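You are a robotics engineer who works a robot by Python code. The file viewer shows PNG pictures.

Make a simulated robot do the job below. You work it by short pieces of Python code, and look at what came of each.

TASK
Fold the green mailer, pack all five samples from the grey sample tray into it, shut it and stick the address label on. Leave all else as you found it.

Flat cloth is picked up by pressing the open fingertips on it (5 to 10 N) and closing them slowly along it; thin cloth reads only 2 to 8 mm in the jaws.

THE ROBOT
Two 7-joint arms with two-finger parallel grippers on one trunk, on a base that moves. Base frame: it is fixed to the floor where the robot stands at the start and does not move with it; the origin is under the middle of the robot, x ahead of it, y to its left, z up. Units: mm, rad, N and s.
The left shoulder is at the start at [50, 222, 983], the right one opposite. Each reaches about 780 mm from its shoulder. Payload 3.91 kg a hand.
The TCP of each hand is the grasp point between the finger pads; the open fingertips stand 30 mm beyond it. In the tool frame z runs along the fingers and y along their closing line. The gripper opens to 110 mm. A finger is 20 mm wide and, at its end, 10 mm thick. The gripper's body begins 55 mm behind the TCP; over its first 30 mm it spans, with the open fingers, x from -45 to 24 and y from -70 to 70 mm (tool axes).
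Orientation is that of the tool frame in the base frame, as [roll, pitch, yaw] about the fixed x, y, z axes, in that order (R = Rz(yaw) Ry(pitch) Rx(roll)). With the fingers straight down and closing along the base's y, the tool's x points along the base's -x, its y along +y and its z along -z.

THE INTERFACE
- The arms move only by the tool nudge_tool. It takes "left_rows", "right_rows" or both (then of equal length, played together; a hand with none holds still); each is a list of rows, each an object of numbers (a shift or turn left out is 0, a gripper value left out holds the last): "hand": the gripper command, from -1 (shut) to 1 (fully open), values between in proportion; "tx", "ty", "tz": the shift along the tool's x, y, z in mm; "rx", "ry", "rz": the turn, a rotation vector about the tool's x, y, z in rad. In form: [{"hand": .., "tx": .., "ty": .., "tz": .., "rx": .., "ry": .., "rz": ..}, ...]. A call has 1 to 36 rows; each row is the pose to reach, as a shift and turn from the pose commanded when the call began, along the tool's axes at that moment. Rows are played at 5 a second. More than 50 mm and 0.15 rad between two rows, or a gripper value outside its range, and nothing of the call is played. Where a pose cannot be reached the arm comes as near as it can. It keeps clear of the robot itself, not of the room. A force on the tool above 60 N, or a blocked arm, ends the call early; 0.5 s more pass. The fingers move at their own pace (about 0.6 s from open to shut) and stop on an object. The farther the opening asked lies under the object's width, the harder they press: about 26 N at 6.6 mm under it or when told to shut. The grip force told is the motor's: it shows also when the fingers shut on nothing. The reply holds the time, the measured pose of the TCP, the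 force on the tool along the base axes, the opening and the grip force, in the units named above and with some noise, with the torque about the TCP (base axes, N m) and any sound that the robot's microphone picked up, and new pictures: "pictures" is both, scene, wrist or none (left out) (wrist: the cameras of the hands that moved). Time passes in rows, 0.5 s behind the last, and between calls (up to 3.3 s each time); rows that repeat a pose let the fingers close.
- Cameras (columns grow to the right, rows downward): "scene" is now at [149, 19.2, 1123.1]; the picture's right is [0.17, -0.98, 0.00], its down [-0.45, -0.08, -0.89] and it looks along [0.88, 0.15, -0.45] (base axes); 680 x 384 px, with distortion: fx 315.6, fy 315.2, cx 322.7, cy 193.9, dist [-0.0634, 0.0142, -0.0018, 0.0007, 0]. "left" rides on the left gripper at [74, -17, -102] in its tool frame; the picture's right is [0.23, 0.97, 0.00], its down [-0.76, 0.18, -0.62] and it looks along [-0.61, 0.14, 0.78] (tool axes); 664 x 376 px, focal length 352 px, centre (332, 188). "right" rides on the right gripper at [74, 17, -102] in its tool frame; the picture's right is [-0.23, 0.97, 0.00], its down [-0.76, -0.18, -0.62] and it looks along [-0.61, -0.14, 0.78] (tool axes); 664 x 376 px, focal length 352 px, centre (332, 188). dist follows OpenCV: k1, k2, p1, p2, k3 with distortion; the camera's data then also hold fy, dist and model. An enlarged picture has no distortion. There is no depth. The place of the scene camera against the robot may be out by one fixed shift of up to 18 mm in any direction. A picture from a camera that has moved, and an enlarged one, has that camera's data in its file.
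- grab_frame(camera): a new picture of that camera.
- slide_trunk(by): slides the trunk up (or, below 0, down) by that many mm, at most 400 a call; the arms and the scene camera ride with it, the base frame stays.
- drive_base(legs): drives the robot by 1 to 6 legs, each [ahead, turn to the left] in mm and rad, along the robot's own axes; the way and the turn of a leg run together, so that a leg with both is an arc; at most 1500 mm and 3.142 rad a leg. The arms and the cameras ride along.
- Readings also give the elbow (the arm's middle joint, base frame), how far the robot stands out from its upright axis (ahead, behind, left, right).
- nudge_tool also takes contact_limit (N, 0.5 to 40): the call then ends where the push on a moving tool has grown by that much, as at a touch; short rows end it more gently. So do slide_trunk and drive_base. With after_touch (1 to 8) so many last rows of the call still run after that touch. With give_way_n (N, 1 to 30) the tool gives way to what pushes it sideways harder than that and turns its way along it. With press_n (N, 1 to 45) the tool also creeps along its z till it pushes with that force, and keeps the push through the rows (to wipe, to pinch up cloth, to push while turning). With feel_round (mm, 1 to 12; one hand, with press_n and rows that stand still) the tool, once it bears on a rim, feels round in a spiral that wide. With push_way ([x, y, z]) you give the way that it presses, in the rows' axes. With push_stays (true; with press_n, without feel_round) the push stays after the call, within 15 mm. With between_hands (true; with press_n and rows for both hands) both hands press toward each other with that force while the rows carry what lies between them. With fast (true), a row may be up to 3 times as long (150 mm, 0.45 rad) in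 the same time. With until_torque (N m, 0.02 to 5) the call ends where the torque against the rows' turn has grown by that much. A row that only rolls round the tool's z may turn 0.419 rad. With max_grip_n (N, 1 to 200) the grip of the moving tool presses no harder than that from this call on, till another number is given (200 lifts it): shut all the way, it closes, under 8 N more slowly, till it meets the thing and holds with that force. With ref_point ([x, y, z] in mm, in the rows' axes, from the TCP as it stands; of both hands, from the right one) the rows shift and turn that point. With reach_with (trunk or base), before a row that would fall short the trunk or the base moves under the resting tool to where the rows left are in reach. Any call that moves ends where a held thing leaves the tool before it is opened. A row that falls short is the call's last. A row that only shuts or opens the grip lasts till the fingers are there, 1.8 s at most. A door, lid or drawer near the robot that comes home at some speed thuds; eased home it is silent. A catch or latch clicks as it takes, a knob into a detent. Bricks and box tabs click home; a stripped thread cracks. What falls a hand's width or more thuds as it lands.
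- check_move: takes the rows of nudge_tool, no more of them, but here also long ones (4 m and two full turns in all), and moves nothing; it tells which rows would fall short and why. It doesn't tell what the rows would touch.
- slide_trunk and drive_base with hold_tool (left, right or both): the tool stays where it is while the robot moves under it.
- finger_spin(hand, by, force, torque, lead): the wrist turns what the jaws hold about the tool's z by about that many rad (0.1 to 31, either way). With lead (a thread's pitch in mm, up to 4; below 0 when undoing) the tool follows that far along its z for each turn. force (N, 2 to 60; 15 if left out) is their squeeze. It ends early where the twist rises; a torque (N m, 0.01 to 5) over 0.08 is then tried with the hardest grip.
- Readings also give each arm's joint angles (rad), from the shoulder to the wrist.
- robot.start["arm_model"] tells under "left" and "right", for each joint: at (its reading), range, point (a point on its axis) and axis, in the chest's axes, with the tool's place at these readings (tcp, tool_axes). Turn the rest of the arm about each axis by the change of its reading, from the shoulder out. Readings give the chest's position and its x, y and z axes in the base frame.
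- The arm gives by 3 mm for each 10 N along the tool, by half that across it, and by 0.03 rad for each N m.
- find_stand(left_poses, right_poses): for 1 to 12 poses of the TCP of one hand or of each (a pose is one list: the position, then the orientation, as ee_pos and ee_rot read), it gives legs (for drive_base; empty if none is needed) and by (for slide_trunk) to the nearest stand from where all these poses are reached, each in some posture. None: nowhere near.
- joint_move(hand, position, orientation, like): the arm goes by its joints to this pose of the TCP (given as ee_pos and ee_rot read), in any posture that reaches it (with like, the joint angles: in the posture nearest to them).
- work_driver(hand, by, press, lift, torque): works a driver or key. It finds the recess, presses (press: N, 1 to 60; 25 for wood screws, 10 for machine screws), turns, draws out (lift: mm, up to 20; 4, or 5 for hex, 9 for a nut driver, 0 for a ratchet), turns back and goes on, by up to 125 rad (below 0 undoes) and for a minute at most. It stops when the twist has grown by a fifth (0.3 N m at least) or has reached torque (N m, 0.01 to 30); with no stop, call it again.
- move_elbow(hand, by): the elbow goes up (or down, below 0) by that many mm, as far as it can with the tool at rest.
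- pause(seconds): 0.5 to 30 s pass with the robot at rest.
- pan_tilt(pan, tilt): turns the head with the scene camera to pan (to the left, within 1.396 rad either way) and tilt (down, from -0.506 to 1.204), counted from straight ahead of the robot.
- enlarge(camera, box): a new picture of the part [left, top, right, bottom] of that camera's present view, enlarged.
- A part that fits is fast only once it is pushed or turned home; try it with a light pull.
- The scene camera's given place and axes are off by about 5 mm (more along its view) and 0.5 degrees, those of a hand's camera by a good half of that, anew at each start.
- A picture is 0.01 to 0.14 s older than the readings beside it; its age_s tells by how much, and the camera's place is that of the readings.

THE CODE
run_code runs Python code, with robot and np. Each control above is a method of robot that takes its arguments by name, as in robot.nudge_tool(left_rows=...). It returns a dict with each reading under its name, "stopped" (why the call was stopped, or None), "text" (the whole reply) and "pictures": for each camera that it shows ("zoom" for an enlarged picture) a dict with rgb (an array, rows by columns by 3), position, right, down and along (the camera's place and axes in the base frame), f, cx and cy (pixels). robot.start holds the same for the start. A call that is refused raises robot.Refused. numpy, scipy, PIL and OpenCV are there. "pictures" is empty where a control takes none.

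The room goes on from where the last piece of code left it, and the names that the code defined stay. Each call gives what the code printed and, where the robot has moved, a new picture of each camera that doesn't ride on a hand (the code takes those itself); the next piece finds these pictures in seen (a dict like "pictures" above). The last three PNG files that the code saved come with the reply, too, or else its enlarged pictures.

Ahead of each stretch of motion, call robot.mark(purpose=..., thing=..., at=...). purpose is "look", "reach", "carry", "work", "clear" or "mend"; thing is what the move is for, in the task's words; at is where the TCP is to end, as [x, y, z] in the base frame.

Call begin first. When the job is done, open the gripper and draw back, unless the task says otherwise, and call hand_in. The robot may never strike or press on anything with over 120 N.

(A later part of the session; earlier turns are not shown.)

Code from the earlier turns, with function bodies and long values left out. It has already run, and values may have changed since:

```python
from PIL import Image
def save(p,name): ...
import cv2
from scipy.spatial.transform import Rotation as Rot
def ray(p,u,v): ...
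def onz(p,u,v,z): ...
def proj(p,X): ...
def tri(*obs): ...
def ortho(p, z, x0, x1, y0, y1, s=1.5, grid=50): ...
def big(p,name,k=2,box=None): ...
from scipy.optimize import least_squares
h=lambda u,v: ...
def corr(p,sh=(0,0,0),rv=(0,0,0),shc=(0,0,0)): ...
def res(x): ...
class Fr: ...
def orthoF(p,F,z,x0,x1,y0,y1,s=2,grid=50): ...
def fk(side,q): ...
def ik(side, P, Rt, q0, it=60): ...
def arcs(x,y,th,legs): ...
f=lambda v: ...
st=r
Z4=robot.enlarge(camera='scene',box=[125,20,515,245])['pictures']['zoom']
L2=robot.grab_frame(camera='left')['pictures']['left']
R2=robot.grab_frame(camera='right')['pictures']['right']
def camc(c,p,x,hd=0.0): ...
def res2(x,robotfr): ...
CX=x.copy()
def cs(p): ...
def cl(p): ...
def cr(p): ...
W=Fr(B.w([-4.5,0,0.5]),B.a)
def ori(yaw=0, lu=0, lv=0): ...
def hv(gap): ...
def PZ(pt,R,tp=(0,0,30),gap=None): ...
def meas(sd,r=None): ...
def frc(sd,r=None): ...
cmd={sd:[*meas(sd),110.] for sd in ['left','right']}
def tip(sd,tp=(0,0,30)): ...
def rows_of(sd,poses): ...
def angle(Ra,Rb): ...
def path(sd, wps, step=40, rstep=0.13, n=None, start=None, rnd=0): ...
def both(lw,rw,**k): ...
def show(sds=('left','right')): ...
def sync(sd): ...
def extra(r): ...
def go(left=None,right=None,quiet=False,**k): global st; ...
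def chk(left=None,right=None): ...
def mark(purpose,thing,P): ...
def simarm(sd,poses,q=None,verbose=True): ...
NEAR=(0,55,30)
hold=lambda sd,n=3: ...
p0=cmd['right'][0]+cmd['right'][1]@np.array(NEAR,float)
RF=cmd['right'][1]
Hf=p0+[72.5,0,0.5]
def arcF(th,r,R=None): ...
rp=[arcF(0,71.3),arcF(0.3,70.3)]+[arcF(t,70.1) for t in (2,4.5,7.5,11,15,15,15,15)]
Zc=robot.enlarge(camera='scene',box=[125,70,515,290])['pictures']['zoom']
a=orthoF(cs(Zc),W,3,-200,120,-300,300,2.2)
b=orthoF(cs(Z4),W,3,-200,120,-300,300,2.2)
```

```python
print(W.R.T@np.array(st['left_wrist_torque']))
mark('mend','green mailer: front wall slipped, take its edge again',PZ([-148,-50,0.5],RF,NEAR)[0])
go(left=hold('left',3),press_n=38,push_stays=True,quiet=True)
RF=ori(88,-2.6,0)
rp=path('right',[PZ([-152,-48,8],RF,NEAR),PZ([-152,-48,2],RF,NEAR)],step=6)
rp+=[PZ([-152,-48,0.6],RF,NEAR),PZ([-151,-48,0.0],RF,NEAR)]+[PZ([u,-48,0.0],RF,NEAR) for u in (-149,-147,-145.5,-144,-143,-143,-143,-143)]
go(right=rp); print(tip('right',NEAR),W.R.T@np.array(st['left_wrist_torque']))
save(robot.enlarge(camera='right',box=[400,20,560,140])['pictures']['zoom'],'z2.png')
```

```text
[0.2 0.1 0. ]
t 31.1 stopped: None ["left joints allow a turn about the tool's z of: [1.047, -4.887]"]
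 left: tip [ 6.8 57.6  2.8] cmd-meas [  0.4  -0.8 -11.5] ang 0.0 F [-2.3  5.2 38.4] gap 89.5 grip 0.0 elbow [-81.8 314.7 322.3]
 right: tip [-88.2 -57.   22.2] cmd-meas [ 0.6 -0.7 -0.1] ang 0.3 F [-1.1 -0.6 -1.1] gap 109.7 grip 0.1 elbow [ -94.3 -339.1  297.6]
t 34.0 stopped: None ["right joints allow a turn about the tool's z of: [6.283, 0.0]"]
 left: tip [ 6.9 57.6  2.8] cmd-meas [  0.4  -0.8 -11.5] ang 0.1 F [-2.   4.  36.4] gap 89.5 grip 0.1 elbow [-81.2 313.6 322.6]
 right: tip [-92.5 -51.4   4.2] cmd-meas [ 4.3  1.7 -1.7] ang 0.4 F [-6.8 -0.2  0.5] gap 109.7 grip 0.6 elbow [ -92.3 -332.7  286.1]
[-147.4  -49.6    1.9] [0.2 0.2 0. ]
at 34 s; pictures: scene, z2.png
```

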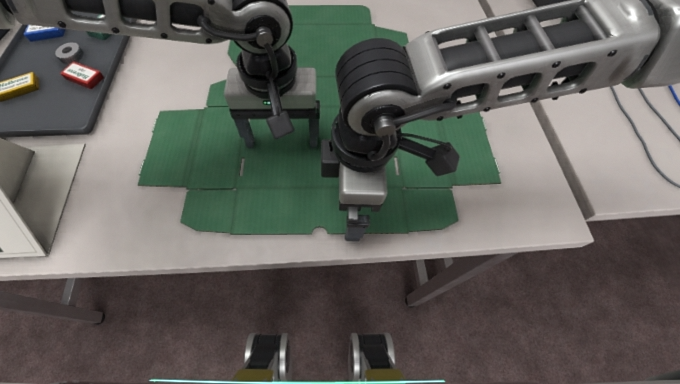

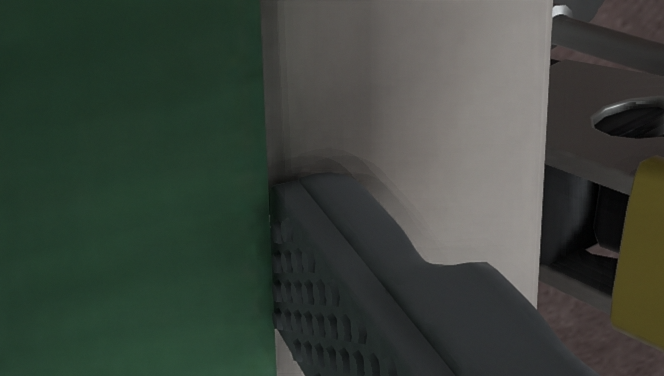

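```python
rp=[PZ([-147.5,-48,-0.5],RF,NEAR),PZ([-147.5,-48,-2.2],RF,NEAR),PZ([-147,-48,-2.4],RF,NEAR)]+[PZ([u,-48,-2.4],RF,NEAR) for u in (-144.5,-142,-140,-140,-140,-140)]
go(right=rp); print(tip('right',NEAR),W.R.T@np.array(st['left_wrist_torque']),W.R.T@np.array(st['right_wrist_torque']),st['right_joint angles'])
save(robot.enlarge(camera='right',box=[400,20,560,140])['pictures']['zoom'],'z2.png')
```

```text
t 35.9 stopped: None ["right joints allow a turn about the tool's z of: [6.283, 0.0]"]
 left: tip [ 7.  57.6  2.8] cmd-meas [  0.4  -0.8 -11.5] ang 0.4 F [-1.7  5.4 35.1] gap 89.5 grip 0.0 elbow [-79.9 312.8 322.5]
 right: tip [-92.  -49.5   1.9] cmd-meas [ 6.4 -0.2 -1.8] ang 1.1 F [-12.1  -1.8   5.6] gap 109.7 grip 0.6 elbow [ -89.7 -332.3  289.6]
[-147.   -47.9    0.4] [0.2 0.2 0. ] [-0.   0.7  0.1] [1.478, 0.438, -1.84, 2.061, -1.817, 1.337, -3.018]
at 36 s; pictures: scene, z2.png
```

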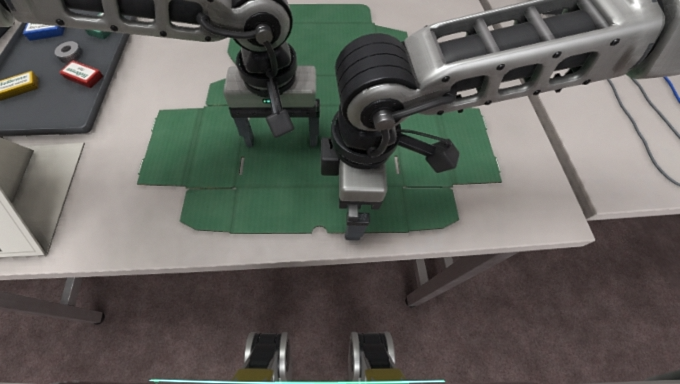

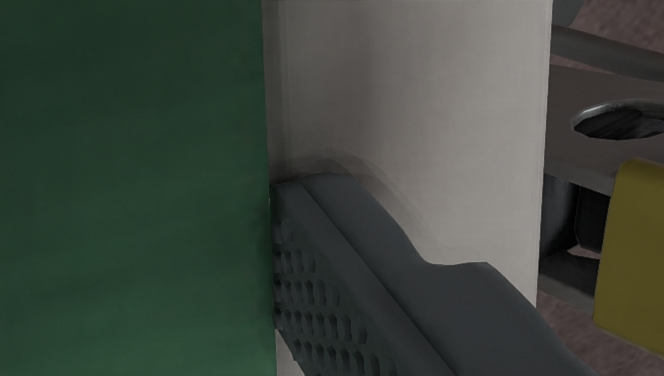

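```python
mark('work','green mailer: raise the front wall',PZ([-140,-48,14],RF,NEAR)[0])
def arcF(th,R=None,extra_=0):
    t=np.radians(th); r=71-7+extra_
    return PZ([-76-r*np.cos(t),-48,0.3+r*np.sin(t)],RF if R is None else R,NEAR)
rp=[PZ([-140,-48,z],RF,NEAR) for z in (-1,0.3)]+[arcF(t) for t in (1.5,3.2,5,7,9,9,9,9)]
go(right=rp); print(tip('right',NEAR),W.R.T@np.array(st['left_wrist_torque']),W.R.T@np.array(st['right_wrist_torque']))
save(robot.grab_frame(camera='right')['pictures']['right'],'z2.png')
```

```text
t 38.0 stopped: None ["right joints allow a turn about the tool's z of: [6.283, 0.0]"]
 left: tip [ 7.9 56.5  4. ] cmd-meas [ -0.5   0.3 -12.7] ang 0.4 F [-0.7  5.4 37.7] gap 89.5 grip 0.1 elbow [-79.9 312.8 322.5]
 right: tip [-90.6 -50.7  11.4] cmd-meas [6.  0.8 1.4] ang 0.8 F [-10.3  -1.2  -2. ] gap 109.7 grip 0.2 elbow [ -87.6 -330.3  296.8]
[-145.5  -49.3    9.5] [0.2 0.2 0.1] [-0.1  0.3  0.2]
at 38 s; pictures: scene, z2.png
```

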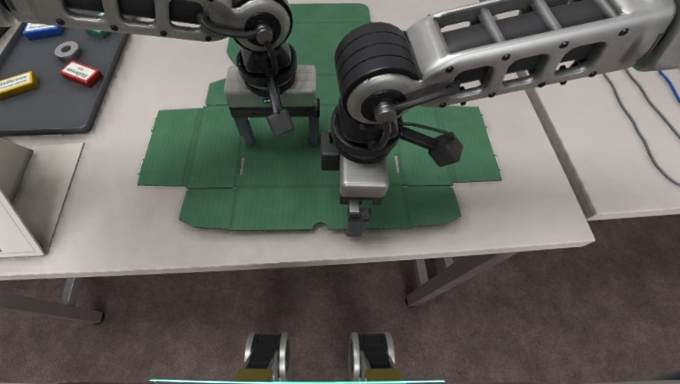

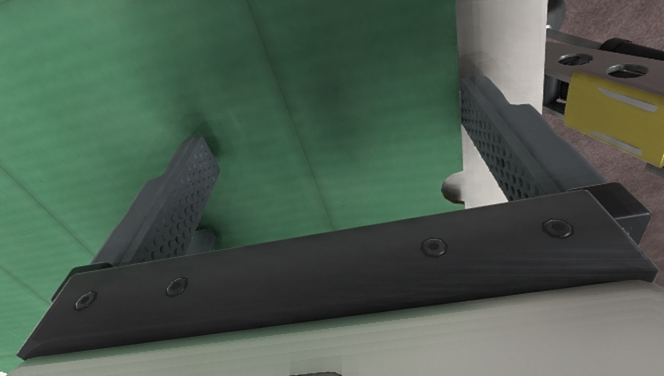

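```python
ths=np.linspace(9,50,11)[1:]
rp=[arcF(t,ori(88-(t-9)*0.12,-2.6-(t-9)*0.25,0),extra_=(t-9)*0.02) for t in ths]; rp+=[rp[-1]]*3
mark('work','green mailer: raise the front wall',rp[-1][0])
go(right=rp); print(tip('right',NEAR),W.R.T@np.array(st['left_wrist_torque']),W.R.T@np.array(st['right_wrist_torque']))
save(robot.grab_frame(camera='right')['pictures']['right'],'z2.png')
```

```text
t 40.7 stopped: None ["right joints allow a turn about the tool's z of: [6.109, -0.175]"]
 left: tip [ 8.2 56.4  4. ] cmd-meas [ -0.8   0.4 -12.7] ang 0.5 F [ 0.5  4.8 37.7] gap 89.4 grip 0.1 elbow [-83.9 311.1 322.5]
 right: tip [-68.5 -54.6  62.9] cmd-meas [ 3.8  0.2 -0.9] ang 0.7 F [-8.6 -0.5  2. ] gap 109.7 grip 0.0 elbow [ -93.2 -339.4  329.3]
[-121.9  -48.3   51.3] [0.3 0.2 0.2] [0.  0.4 0.2]
at 41 s; pictures: scene, z2.png
```

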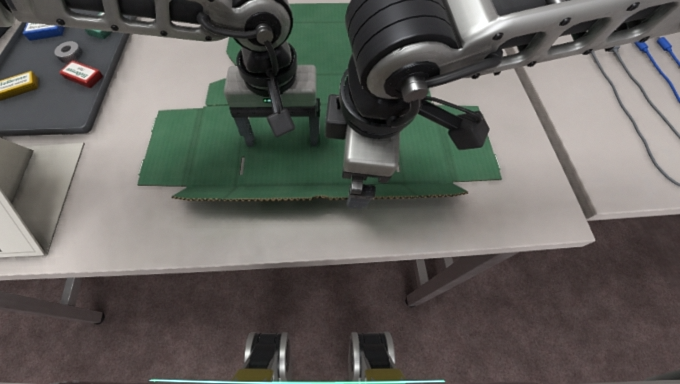

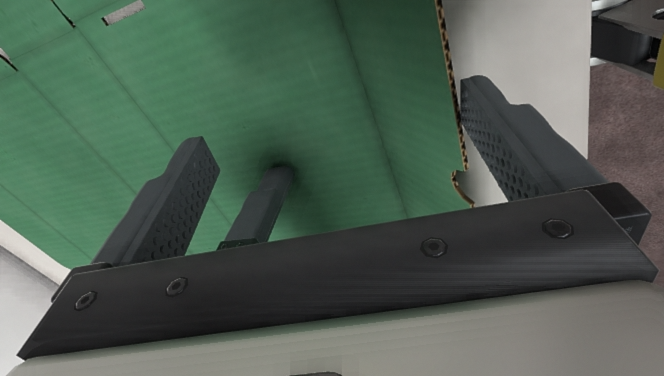

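```python
RF2=cmd['right'][1]
rp=[arcF(46,RF2,2),arcF(41,RF2,4),arcF(36,RF2,8),arcF(31,RF2,14),arcF(27,RF2,17)]
mark('work','green mailer: get behind the front wall',rp[-1][0])
go(right=rp+[rp[-1]]*2); print(tip('right',NEAR))
Rp=robot.grab_frame(camera='right')['pictures']['right']; save(Rp,'z2.png')
Zc=robot.enlarge(camera='scene',box=[150,110,490,300])['pictures']['zoom']; big(Zc,'z1.png')
```

```text
t 42.8 stopped: None ["right joints allow a turn about the tool's z of: [5.934, -0.349]"]
 left: tip [ 8.2 56.4  4. ] cmd-meas [ -0.9   0.5 -12.7] ang 0.5 F [-1.3  4.4 39. ] gap 89.4 grip 0.2 elbow [-76.7 315.6 321.2]
 right: tip [-93.3 -55.4  51. ] cmd-meas [-1.4  1.  -1.7] ang 0.6 F [ 0.1  0.4 -0.4] gap 109.7 grip 0.0 elbow [ -87.5 -331.   317.9]
[-146.5  -48.6   38.5]
at 43 s; pictures: scene, z2.png, z1.png
```

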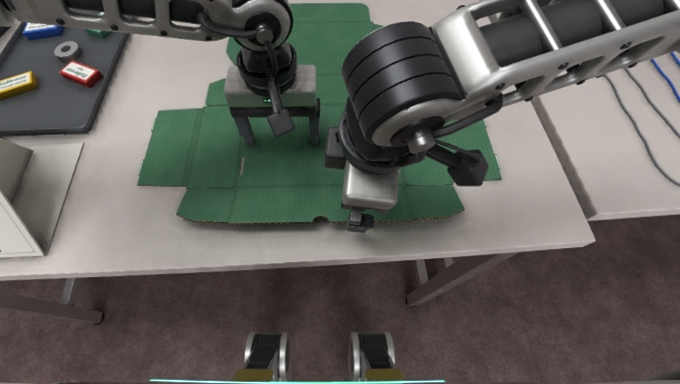

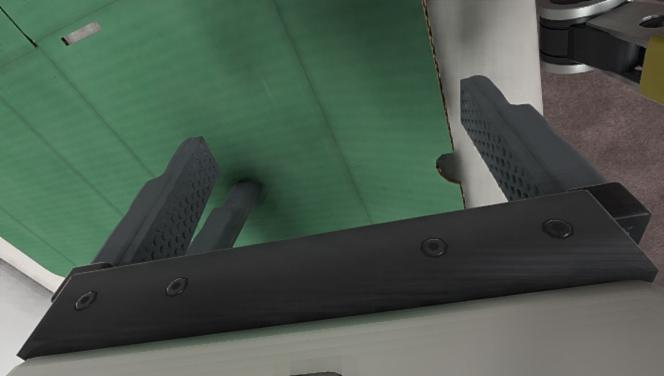

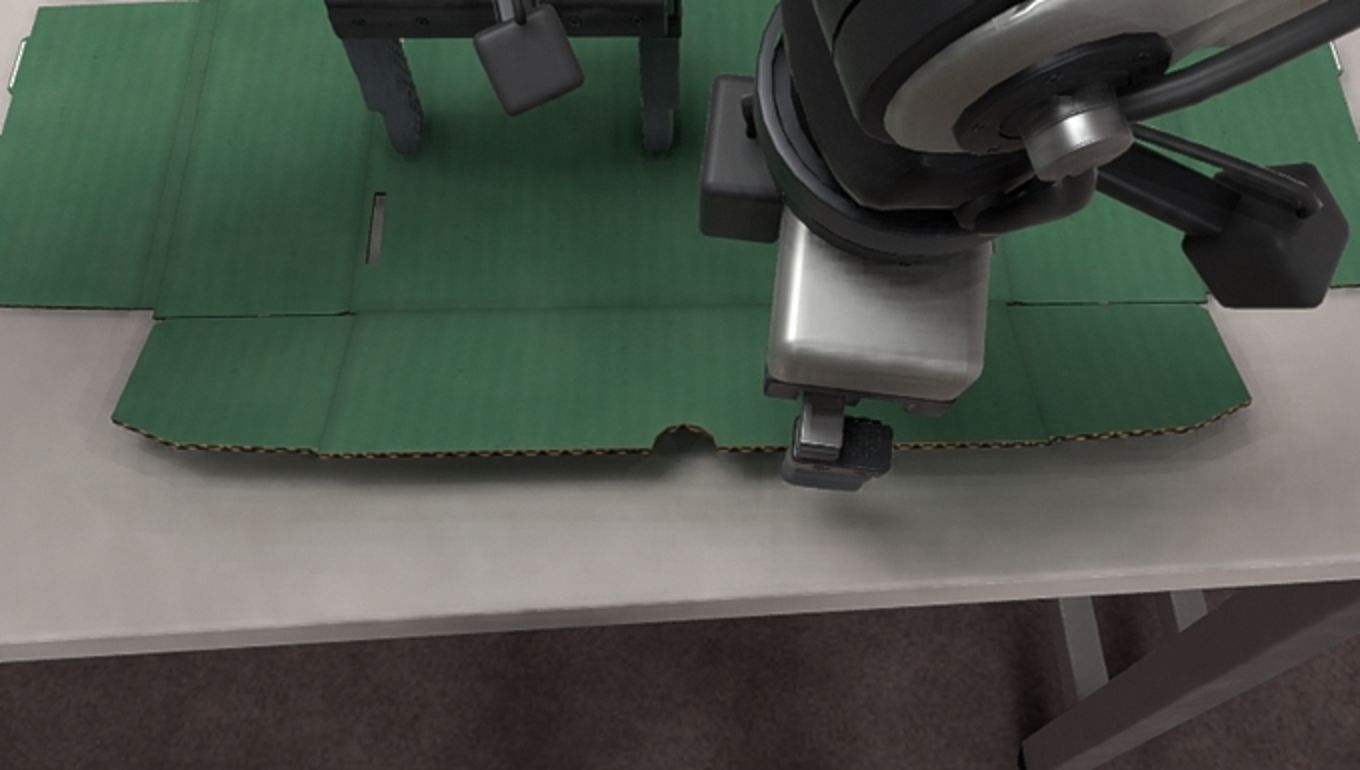

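```python
def Th(p,a,ang):
    M=np.eye(4); R=Rot.from_rotvec(np.array(a,float)*np.radians(ang)).as_matrix(); p=np.array(p,float)
    M[:3,:3]=R; M[:3,3]=p-R@p; return M
HZ=1.5
POLY={'base':[(-78.5,-125.5),(78.5,-125.5),(78.5,125.5),(-78.5,125.5)],
 'F':[(-78.5,-122.5),(-150.5,-122.5),(-150.5,122.5),(-78.5,122.5)],
 'K':[(78.5,-122.5),(151,-122.5),(151,122.5),(78.5,122.5)],
 'lid':[(151,-114),(304,-114),(304,114),(151,114)],
 'tuck':[(304,-109.5),(355,-109.5),(366,-103),(371,-90),(371,90),(366,103),(355,109.5),(304,109.5)]}
for s_,n_ in((1,'L'),(-1,'R')):
    POLY['FE'+n_]=[(-81.5,s_*122.5),(-81.5,s_*193),(-85,s_*196.5),(-133,s_*196.5),(-145,s_*172),(-148.5,s_*122.5)]
    POLY['KE'+n_]=[(81.5,s_*122.5),(81.5,s_*193),(85,s_*196.5),(133,s_*196.5),(145,s_*172),(148.5,s_*122.5)]
    POLY['S'+n_]=[(-80,s_*125.5),(80,s_*125.5),(80,s_*198.5),(-80,s_*198.5)]
    POLY['M'+n_]=[(-76,s_*198.5),(76,s_*198.5),(76,s_*205),(-76,s_*205)]
    POLY['I'+n_]=[(-76,s_*205),(76,s_*205),(72.5,s_*275.5),(56,s_*275.5),(55,s_*278.5),(28,s_*278.5),(27,s_*275.5),(-27,s_*275.5),(-28,s_*278.5),(-55,s_*278.5),(-56,s_*275.5),(-72.5,s_*275.5)]
    POLY['D'+n_]=[(153,s_*114),(159,s_*133),(177,s_*153),(216,s_*177),(275,s_*177),(297,s_*114)]
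    POLY['s1'+n_]=[(26,s_*117),(58,s_*117),(58,s_*121.5),(26,s_*121.5)]
    POLY['s2'+n_]=[(-26,s_*117),(-58,s_*117),(-58,s_*121.5),(-26,s_*121.5)]
A=dict(u=3.,v=-1.,yaw=0.,F=0,K=0,lid=0,tuck=0,**{k+n_:0 for k in('FE','KE','S','M','I','D') for n_ in 'LR'})
def frames(A):
    T0=Th([0,0,0],[0,0,1],A['yaw']); T0[:2,3]=A['u'],A['v']
    T={'base':T0}
    T['F']=T0@Th([-78.5,0,HZ],[0,1,0],A['F']); T['K']=T0@Th([78.5,0,HZ],[0,-1,0],A['K'])
    T['lid']=T['K']@Th([151,0,HZ],[0,-1,0],A['lid']); T['tuck']=T['lid']@Th([304,0,HZ],[0,-1,0],A['tuck'])
    for s_,n_ in((1,'L'),(-1,'R')):
        ax=[s_,0,0]
        T['FE'+n_]=T['F']@Th([0,s_*122.5,HZ],ax,A['FE'+n_]); T['KE'+n_]=T['K']@Th([0,s_*122.5,HZ],ax,A['KE'+n_])
        T['S'+n_]=T0@Th([0,s_*125.5,HZ],ax,A['S'+n_]); T['M'+n_]=T['S'+n_]@Th([0,s_*198.5,HZ],ax,A['M'+n_]); T['I'+n_]=T['M'+n_]@Th([0,s_*205,HZ],ax,A['I'+n_])
        T['D'+n_]=T['lid']@Th([0,s_*114,HZ],ax,A['D'+n_]); T['s1'+n_]=T['s2'+n_]=T0
    return T
def bp(pan,u,v,z=3,A_=None):
    return (frames(A_ or A)[pan]@np.array([u,v,z,1.]))[:3]
def overlay(p,name,A_=None,k=2,z=3,only=None):
    im=cv2.resize(np.ascontiguousarray(p['rgb']).astype(np.uint8),None,fx=k,fy=k,interpolation=cv2.INTER_CUBIC)
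    T=frames(A_ or A)
    for n_,pl in POLY.items():
        if only and n_ not in only: continue
        P=np.array([(T[n_]@[a,b,z,1])[:3] for a,b in pl]); P=np.concatenate([np.linspace(P[i],P[(i+1)%len(P)],12) for i in range(len(P))])
        Pw=W.w(P); ok=((Pw-p['position'])@p['along'])>15
        uv=(proj(p,Pw)+.5)*k-.5
        for i in range(len(uv)-1):
            if ok[i] and ok[i+1] and np.abs(uv[i:i+2]).max()<4000: cv2.line(im,tuple(np.round(uv[i]*8).astype(int).tolist()),tuple(np.round(uv[i+1]*8).astype(int).tolist()),(255,80,255),1,cv2.LINE_AA,3)
    Image.fromarray(im).save(name)
def fit(obs,free,k=2):
    # obs: (picture, panel, (u,v[,z]), (px,py) in the k-times picture)
    def rs(xv):
        A_=dict(A); A_.update(zip(free,xv))
        return np.concatenate([proj(p,W.w(bp(pan,*pt,A_=A_)))-((np.array(px)+.5)/k-.5) for p,pan,pt,px in obs]+[(xv-x0_)*1e-3])
    x0_=np.array([A[f] for f in free],float); s=least_squares(rs,x0_)
    A.update(zip(free,map(float,s.x))); print({f:round(A[f],1) for f in free},'res',s.fun[:2*len(obs)])
z=cs(Zc); A['F']=20
fit([(z,'s2L',(-42,119.2,3),(376,227)),(z,'IL',(72.5,275.5),(37,7)),(z,'SL',(-80,198.5),(153,318)),(z,'SR',(-80,-198.5),(1207,301)),(z,'FEL',(-133,196.5),(113,416)),(z,'FER',(-133,-196.5),(1250,399)),(z,'F',(-150.5,122.5),(319,452)),(z,'F',(-150.5,-122.5),(1048,439))],['u','v','yaw','F'])
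overlay(z,'z1.png'); overlay(cr(Rp),'z2.png')
```

```text
{'u': 3.5, 'v': 0.3, 'yaw': 0.7, 'F': 19.6} res [-0.6 -0.1  0.3 -0.1 -0.2 -1.   0.4 -0.8 -0.6  0.7  0.7 -0.1 -0.8  0.1
  0.9  0.5]
at 43 s; pictures: z1.png, z2.png
```

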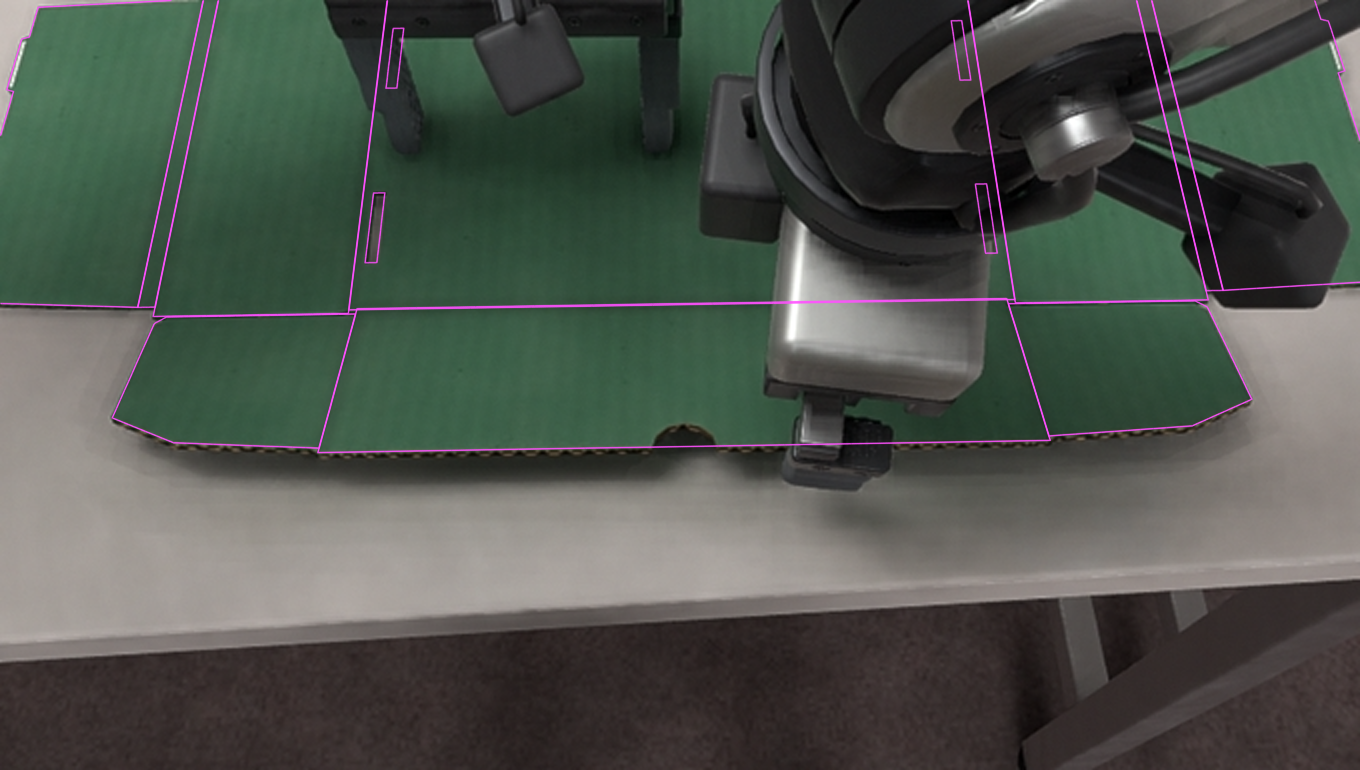

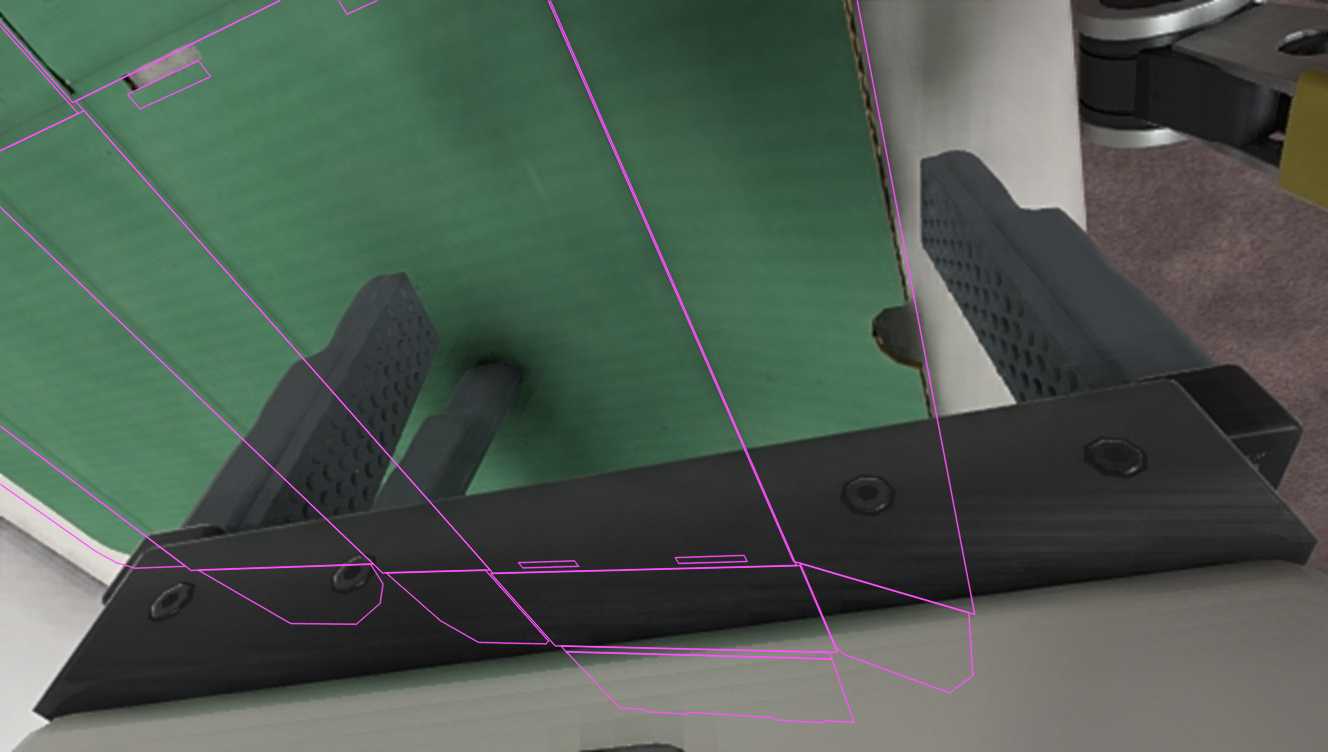

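```python
def toolcam(sd):
    s_=1 if sd=='right' else -1
    p=robot.grab_frame(camera=sd)['pictures'][sd]; P=np.array(st[sd+'_ee_pos']); R=Rot.from_euler('xyz',st[sd+'_ee_rot']).as_matrix()
    return p,P,R
for sd,pp,px in (('right',R2,[(921,160),(921,245),(403,273),(439,340)]),('left',L2,[(920,293),(888,362),(392,184),(393,268)])):
    p,P,R=toolcam(sd); print(sd,R.T@(p['position']-P))
    for f_ in (lambda p:p, cr if sd=='right' else cl):
        q=f_(p)
        for (u,v),yy in zip(px,(55,55,-55,-55)):
            o,d=ray(q,*h(u,v)); o=R.T@(o-P); d=R.T@d; print(o+d*(30-o[2])/d[2],end=' ')
        print()
```

```text
right [  72.4   17.9 -101.5]
[10.8 54.  30. ] [-7.8 53.9 30. ] [ 10.5 -53.9  30. ] [ -7.6 -53.8  30. ] 
[12.2 55.3 30. ] [-6.3 55.2 30. ] [ 12.3 -52.1  30. ] [ -5.7 -52.1  30. ] 
left [  75.2  -17.  -101.8]
[ 8.3 55.8 30. ] [-10.9  56.9  30. ] [  7.9 -56.3  30. ] [-11.4 -56.3  30. ] 
[11.1 55.  30. ] [-8. 56. 30.] [ 11.3 -57.   30. ] [ -7.8 -57.   30. ]
at 43 s; pictures: none, as the robot has not moved
```

```python
def nomcam(sd):
    s_=1 if sd=='right' else -1
    p,P,R=toolcam(sd); q=dict(p)
    q['position']=np.array([74,17*s_,-102.])
    for k_ in('right','down','along'): q[k_]=R.T@p[k_]
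    return q
NC={sd:nomcam(sd) for sd in('left','right')}
print([np.round(NC[s_][k_],3).tolist() for s_ in NC for k_ in('right','down','along')])
FT={'R':('right',[((9.4,54.85,30),(921,160)),((-9.4,54.85,30),(921,245)),((9.4,-54.85,30),(403,273)),((-9.4,-54.85,30),(439,340))]),
    'L':('left',[((9.4,55.15,30),(920,293)),((-9.4,55.15,30),(888,362)),((9.4,-55.15,30),(392,184)),((-9.4,-55.15,30),(393,268))])}
def res3(x):
    out=list(res2(x,True))+[(x[0]-862.3)/0.4]
    for c,(sd,l) in FT.items():
        q=camc(c,NC[sd],x)
        for P,px in l: out+=list((proj(q,P)-h(*px))/0.8)
    return np.array(out)
s=least_squares(res3,CX,x_scale='jac'); x=s.x; CX=x.copy()
print(x[0],x[1:4],np.degrees(x[4:7]),x[7:10],'L',np.degrees(x[10:13]),x[13:16],'R',np.degrees(x[16:19]),x[19:22],np.sum(s.fun**2))
z=cs(Zc)
fit([(z,'s2L',(-42,119.2,3),(376,227)),(z,'IL',(72.5,275.5),(37,7)),(z,'SL',(-80,198.5),(153,318)),(z,'SR',(-80,-198.5),(1207,301)),(z,'FEL',(-133,196.5),(113,416)),(z,'FER',(-133,-196.5),(1250,399)),(z,'F',(-150.5,122.5),(319,452)),(z,'F',(-150.5,-122.5),(1048,439))],['u','v','yaw','F'])
overlay(cr(Rp),'z2.png')
```

```text
[[0.226, 0.974, 0.0], [-0.762, 0.177, -0.623], [-0.607, 0.141, 0.782], [-0.227, 0.974, 0.0], [-0.761, -0.178, -0.623], [-0.607, -0.142, 0.782]]
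861.9653382129306 [ 7.4 -2.6  5.3] [-0.1  0.1  0.1] [ 0.2 -0.6 -0.2] L [0.2 0.2 0.3] [-0.2 -2.   1.1] R [0.5 0.1 0. ] [ 1.3  3.6 -0.1] 68.27586014468727
{'u': 4.7, 'v': 1.3, 'yaw': 0.7, 'F': 19.3} res [-0.8 -0.4 -0.1 -0.5 -0.5 -1.3  0.9 -1.1 -1.   0.8  1.2 -0.1 -1.   0.3
  1.2  0.6]
at 43 s; pictures: z2.png
```

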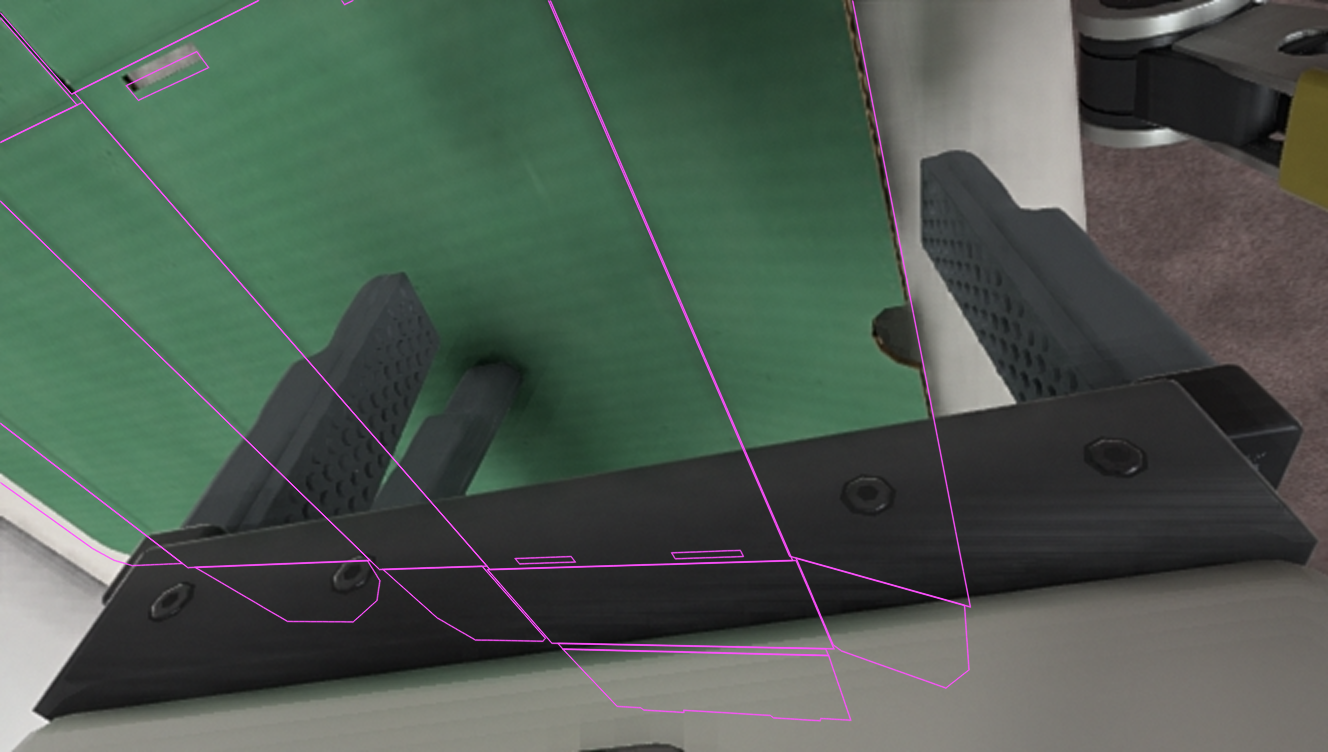

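```python
COR=(-10,55,30)
def wallF(phi,r,v,R,tp=COR):
    t=np.radians(phi); l=np.array([-78.5-r*np.cos(t)-1.5*np.sin(t),v,HZ+r*np.sin(t)-1.5*np.cos(t)])
    return PZ((frames(A)['base']@np.r_[l,1])[:3],R,tp)
pre=path('right',[PZ([-149,-55,20],ori(78,-20,0),COR),wallF(9,67,-66,ori(72,-25,0))],step=12,rstep=0.08)
sw=[wallF(p,np.interp(p,[9,30],[66,62]),-68,ori(np.interp(p,[9,122],[72,62]),np.interp(p,[9,70,122],[-25,-25,-15]),0)) for p in np.linspace(12,122,17)]
rp=pre+sw+[sw[-1]]*3
print(len(rp)); chk(right=rp); simarm('right',rp)
mark('work','green mailer: fold the front wall up',rp[-1][0])
go(right=rp); print(tip('right',COR))
Zc=robot.enlarge(camera='scene',box=[150,80,490,270])['pictures']['zoom']; big(Zc,'z1.png')
Rp=robot.grab_frame(camera='right')['pictures']['right']; save(Rp,'z2.png')
```

```text
24
every row is in reach
right q [1.61, 0.63, -1.76, 2.06, -1.89, 1.37, -2.75] elbow [-115.5 -380.3  327.3] wrist [ -56.  -102.1  278.7]
t 47.7 stopped: None ["right joints allow a turn about the tool's z of: [6.109, -0.349]"]
 left: tip [ 8.2 56.4  4. ] cmd-meas [ -0.9   0.5 -12.7] ang 0.5 F [-0.3  4.1 37.9] gap 89.4 grip 0.1 elbow [-78.8 313.3 321.7]
 right: tip [   1.2 -100.8   69.7] cmd-meas [-0.1 -0.9 -3.4] ang 0.5 F [-3.2 -0.6  1. ] gap 109.7 grip 0.1 elbow [-112.7 -380.   329.7]
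[-41.2 -66.2  58.4]
at 48 s; pictures: scene, z1.png, z2.png
```

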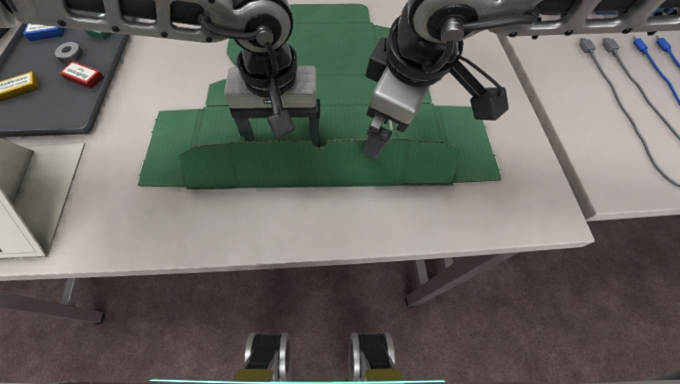

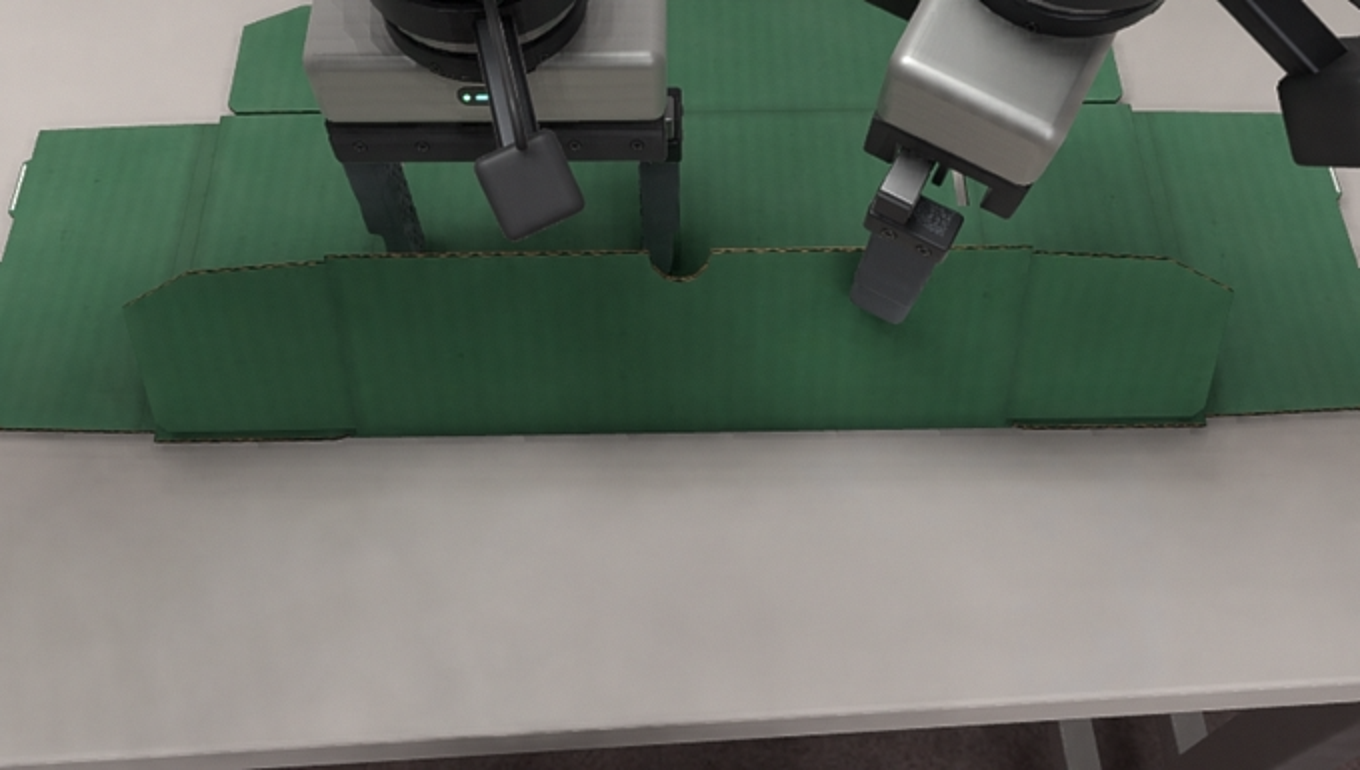

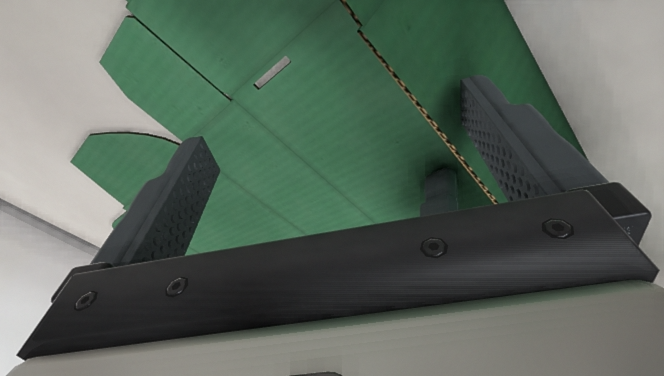

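```python
z=cs(Zc); A['F']=120
fit([(z,'IL',(72.5,275.5),(39,130)),(z,'SL',(-80,198.5),(155,438)),(z,'SR',(-80,-198.5),(1206,422)),(z,'FEL',(-133,196.5,0),(124,307)),(z,'FER',(-133,-196.5,0),(1233,293)),(z,'F',(-150.5,122.5,0),(326,260)),(z,'F',(-150.5,-122.5,0),(1032,250))],['u','v','yaw','F'])
rp=[wallF(p,63,-68,ori(62,-15,0)) for p in (115,105,95,85,76)]
mark('work','green mailer: let the front wall spring back',rp[-1][0])
go(right=rp+[rp[-1]]*2); print(tip('right',COR))
Zc=robot.enlarge(camera='scene',box=[150,80,490,270])['pictures']['zoom']; big(Zc,'z1.png')
Rp=robot.grab_frame(camera='right')['pictures']['right']; big(Rp,'z2.png')
```

```text
{'u': 4.3, 'v': 1.1, 'yaw': 0.6, 'F': 120.4} res [-0.2 -0.3 -1.   0.5  1.1  0.8 -1.   0.1  1.  -0.6 -0.8 -1.   0.8 -0.8]
t 49.2 stopped: None ["right joints allow a turn about the tool's z of: [5.934, -0.524]"]
 left: tip [ 8.2 56.4  4. ] cmd-meas [ -0.9   0.5 -12.7] ang 0.5 F [-0.9  5.1 38.7] gap 89.4 grip 0.0 elbow [-78.8 313.3 321.7]
 right: tip [ -47.2 -102.4   74. ] cmd-meas [-0.4  0.  -0.3] ang 0.6 F [-2.2  0.1  1.2] gap 109.7 grip 0.1 elbow [-118.7 -387.8  333.7]
[-89.6 -67.7  62.6]
at 49 s; pictures: scene, z1.png, z2.png
```

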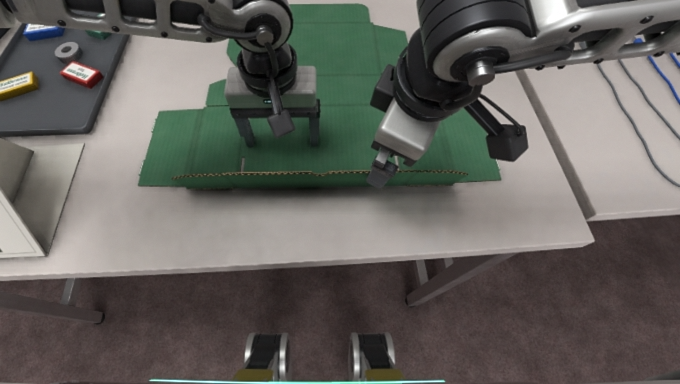

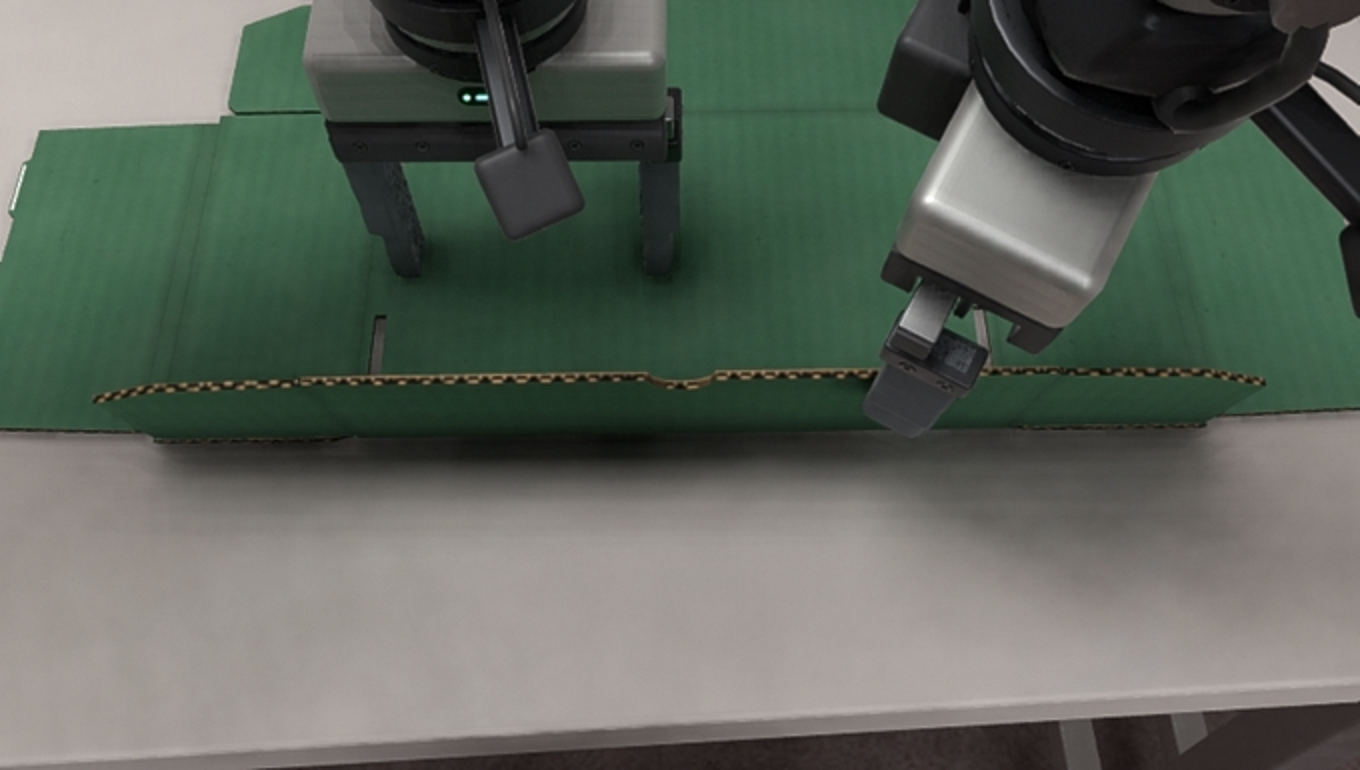

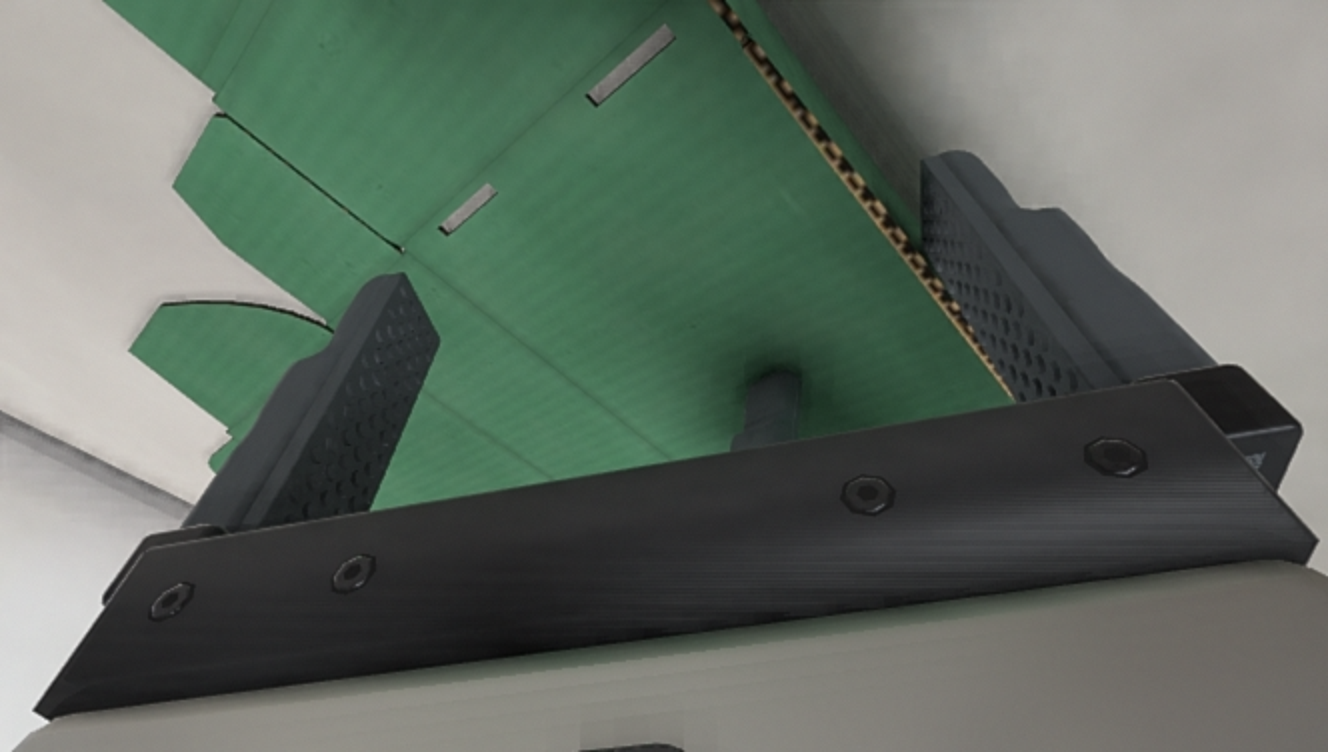

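```python
for p in (64,52,40):
    rp=[wallF(p+6,64,-68,ori(62,-15,0))]+[wallF(p,65,-68,ori(62,-17,0))]*4
    mark('work','green mailer: let the front wall spring back',rp[-1][0])
    go(right=rp,quiet=True); print(p,tip('right',COR),frc('right'))
    if np.linalg.norm(frc('right'))<0.8: break
Zc=robot.enlarge(camera='scene',box=[150,80,490,270])['pictures']['zoom']; big(Zc,'z1.png')
Rp=robot.grab_frame(camera='right')['pictures']['right']; big(Rp,'z2.png')
```

```text
t 50.3 stopped: None ["right joints allow a turn about the tool's z of: [5.76, -0.524]"]
 left: tip [ 8.2 56.4  4. ] cmd-meas [ -0.9   0.5 -12.7] ang 0.5 F [-0.6  5.6 38.3] gap 89.4 grip 0.0 elbow [-78.8 313.3 321.7]
 right: tip [ -60.1 -102.5   73.4] cmd-meas [-1.1 -0.  -1.2] ang 0.4 F [0.7 0.5 0.1] gap 109.7 grip 0.1 elbow [-118.7 -386.9  332.8]
64 [-102.   -67.8   60.5] [0.7 0.5 0.1]
t 51.4 stopped: None ["right joints allow a turn about the tool's z of: [5.76, -0.698]"]
 left: tip [ 8.2 56.4  4. ] cmd-meas [ -0.9   0.5 -12.7] ang 0.5 F [-1.1  4.7 38.9] gap 89.4 grip 0.1 elbow [-78.8 313.3 321.7]
 right: tip [ -72.7 -103.6   65.1] cmd-meas [ 0.1  0.9 -0.4] ang 0.4 F [0.3 0.2 0.2] gap 109.7 grip 0.1 elbow [-120.1 -385.8  325. ]
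52 [-114.7  -68.9   52.2] [0.3 0.2 0.2]
at 51 s; pictures: scene, z1.png, z2.png
```

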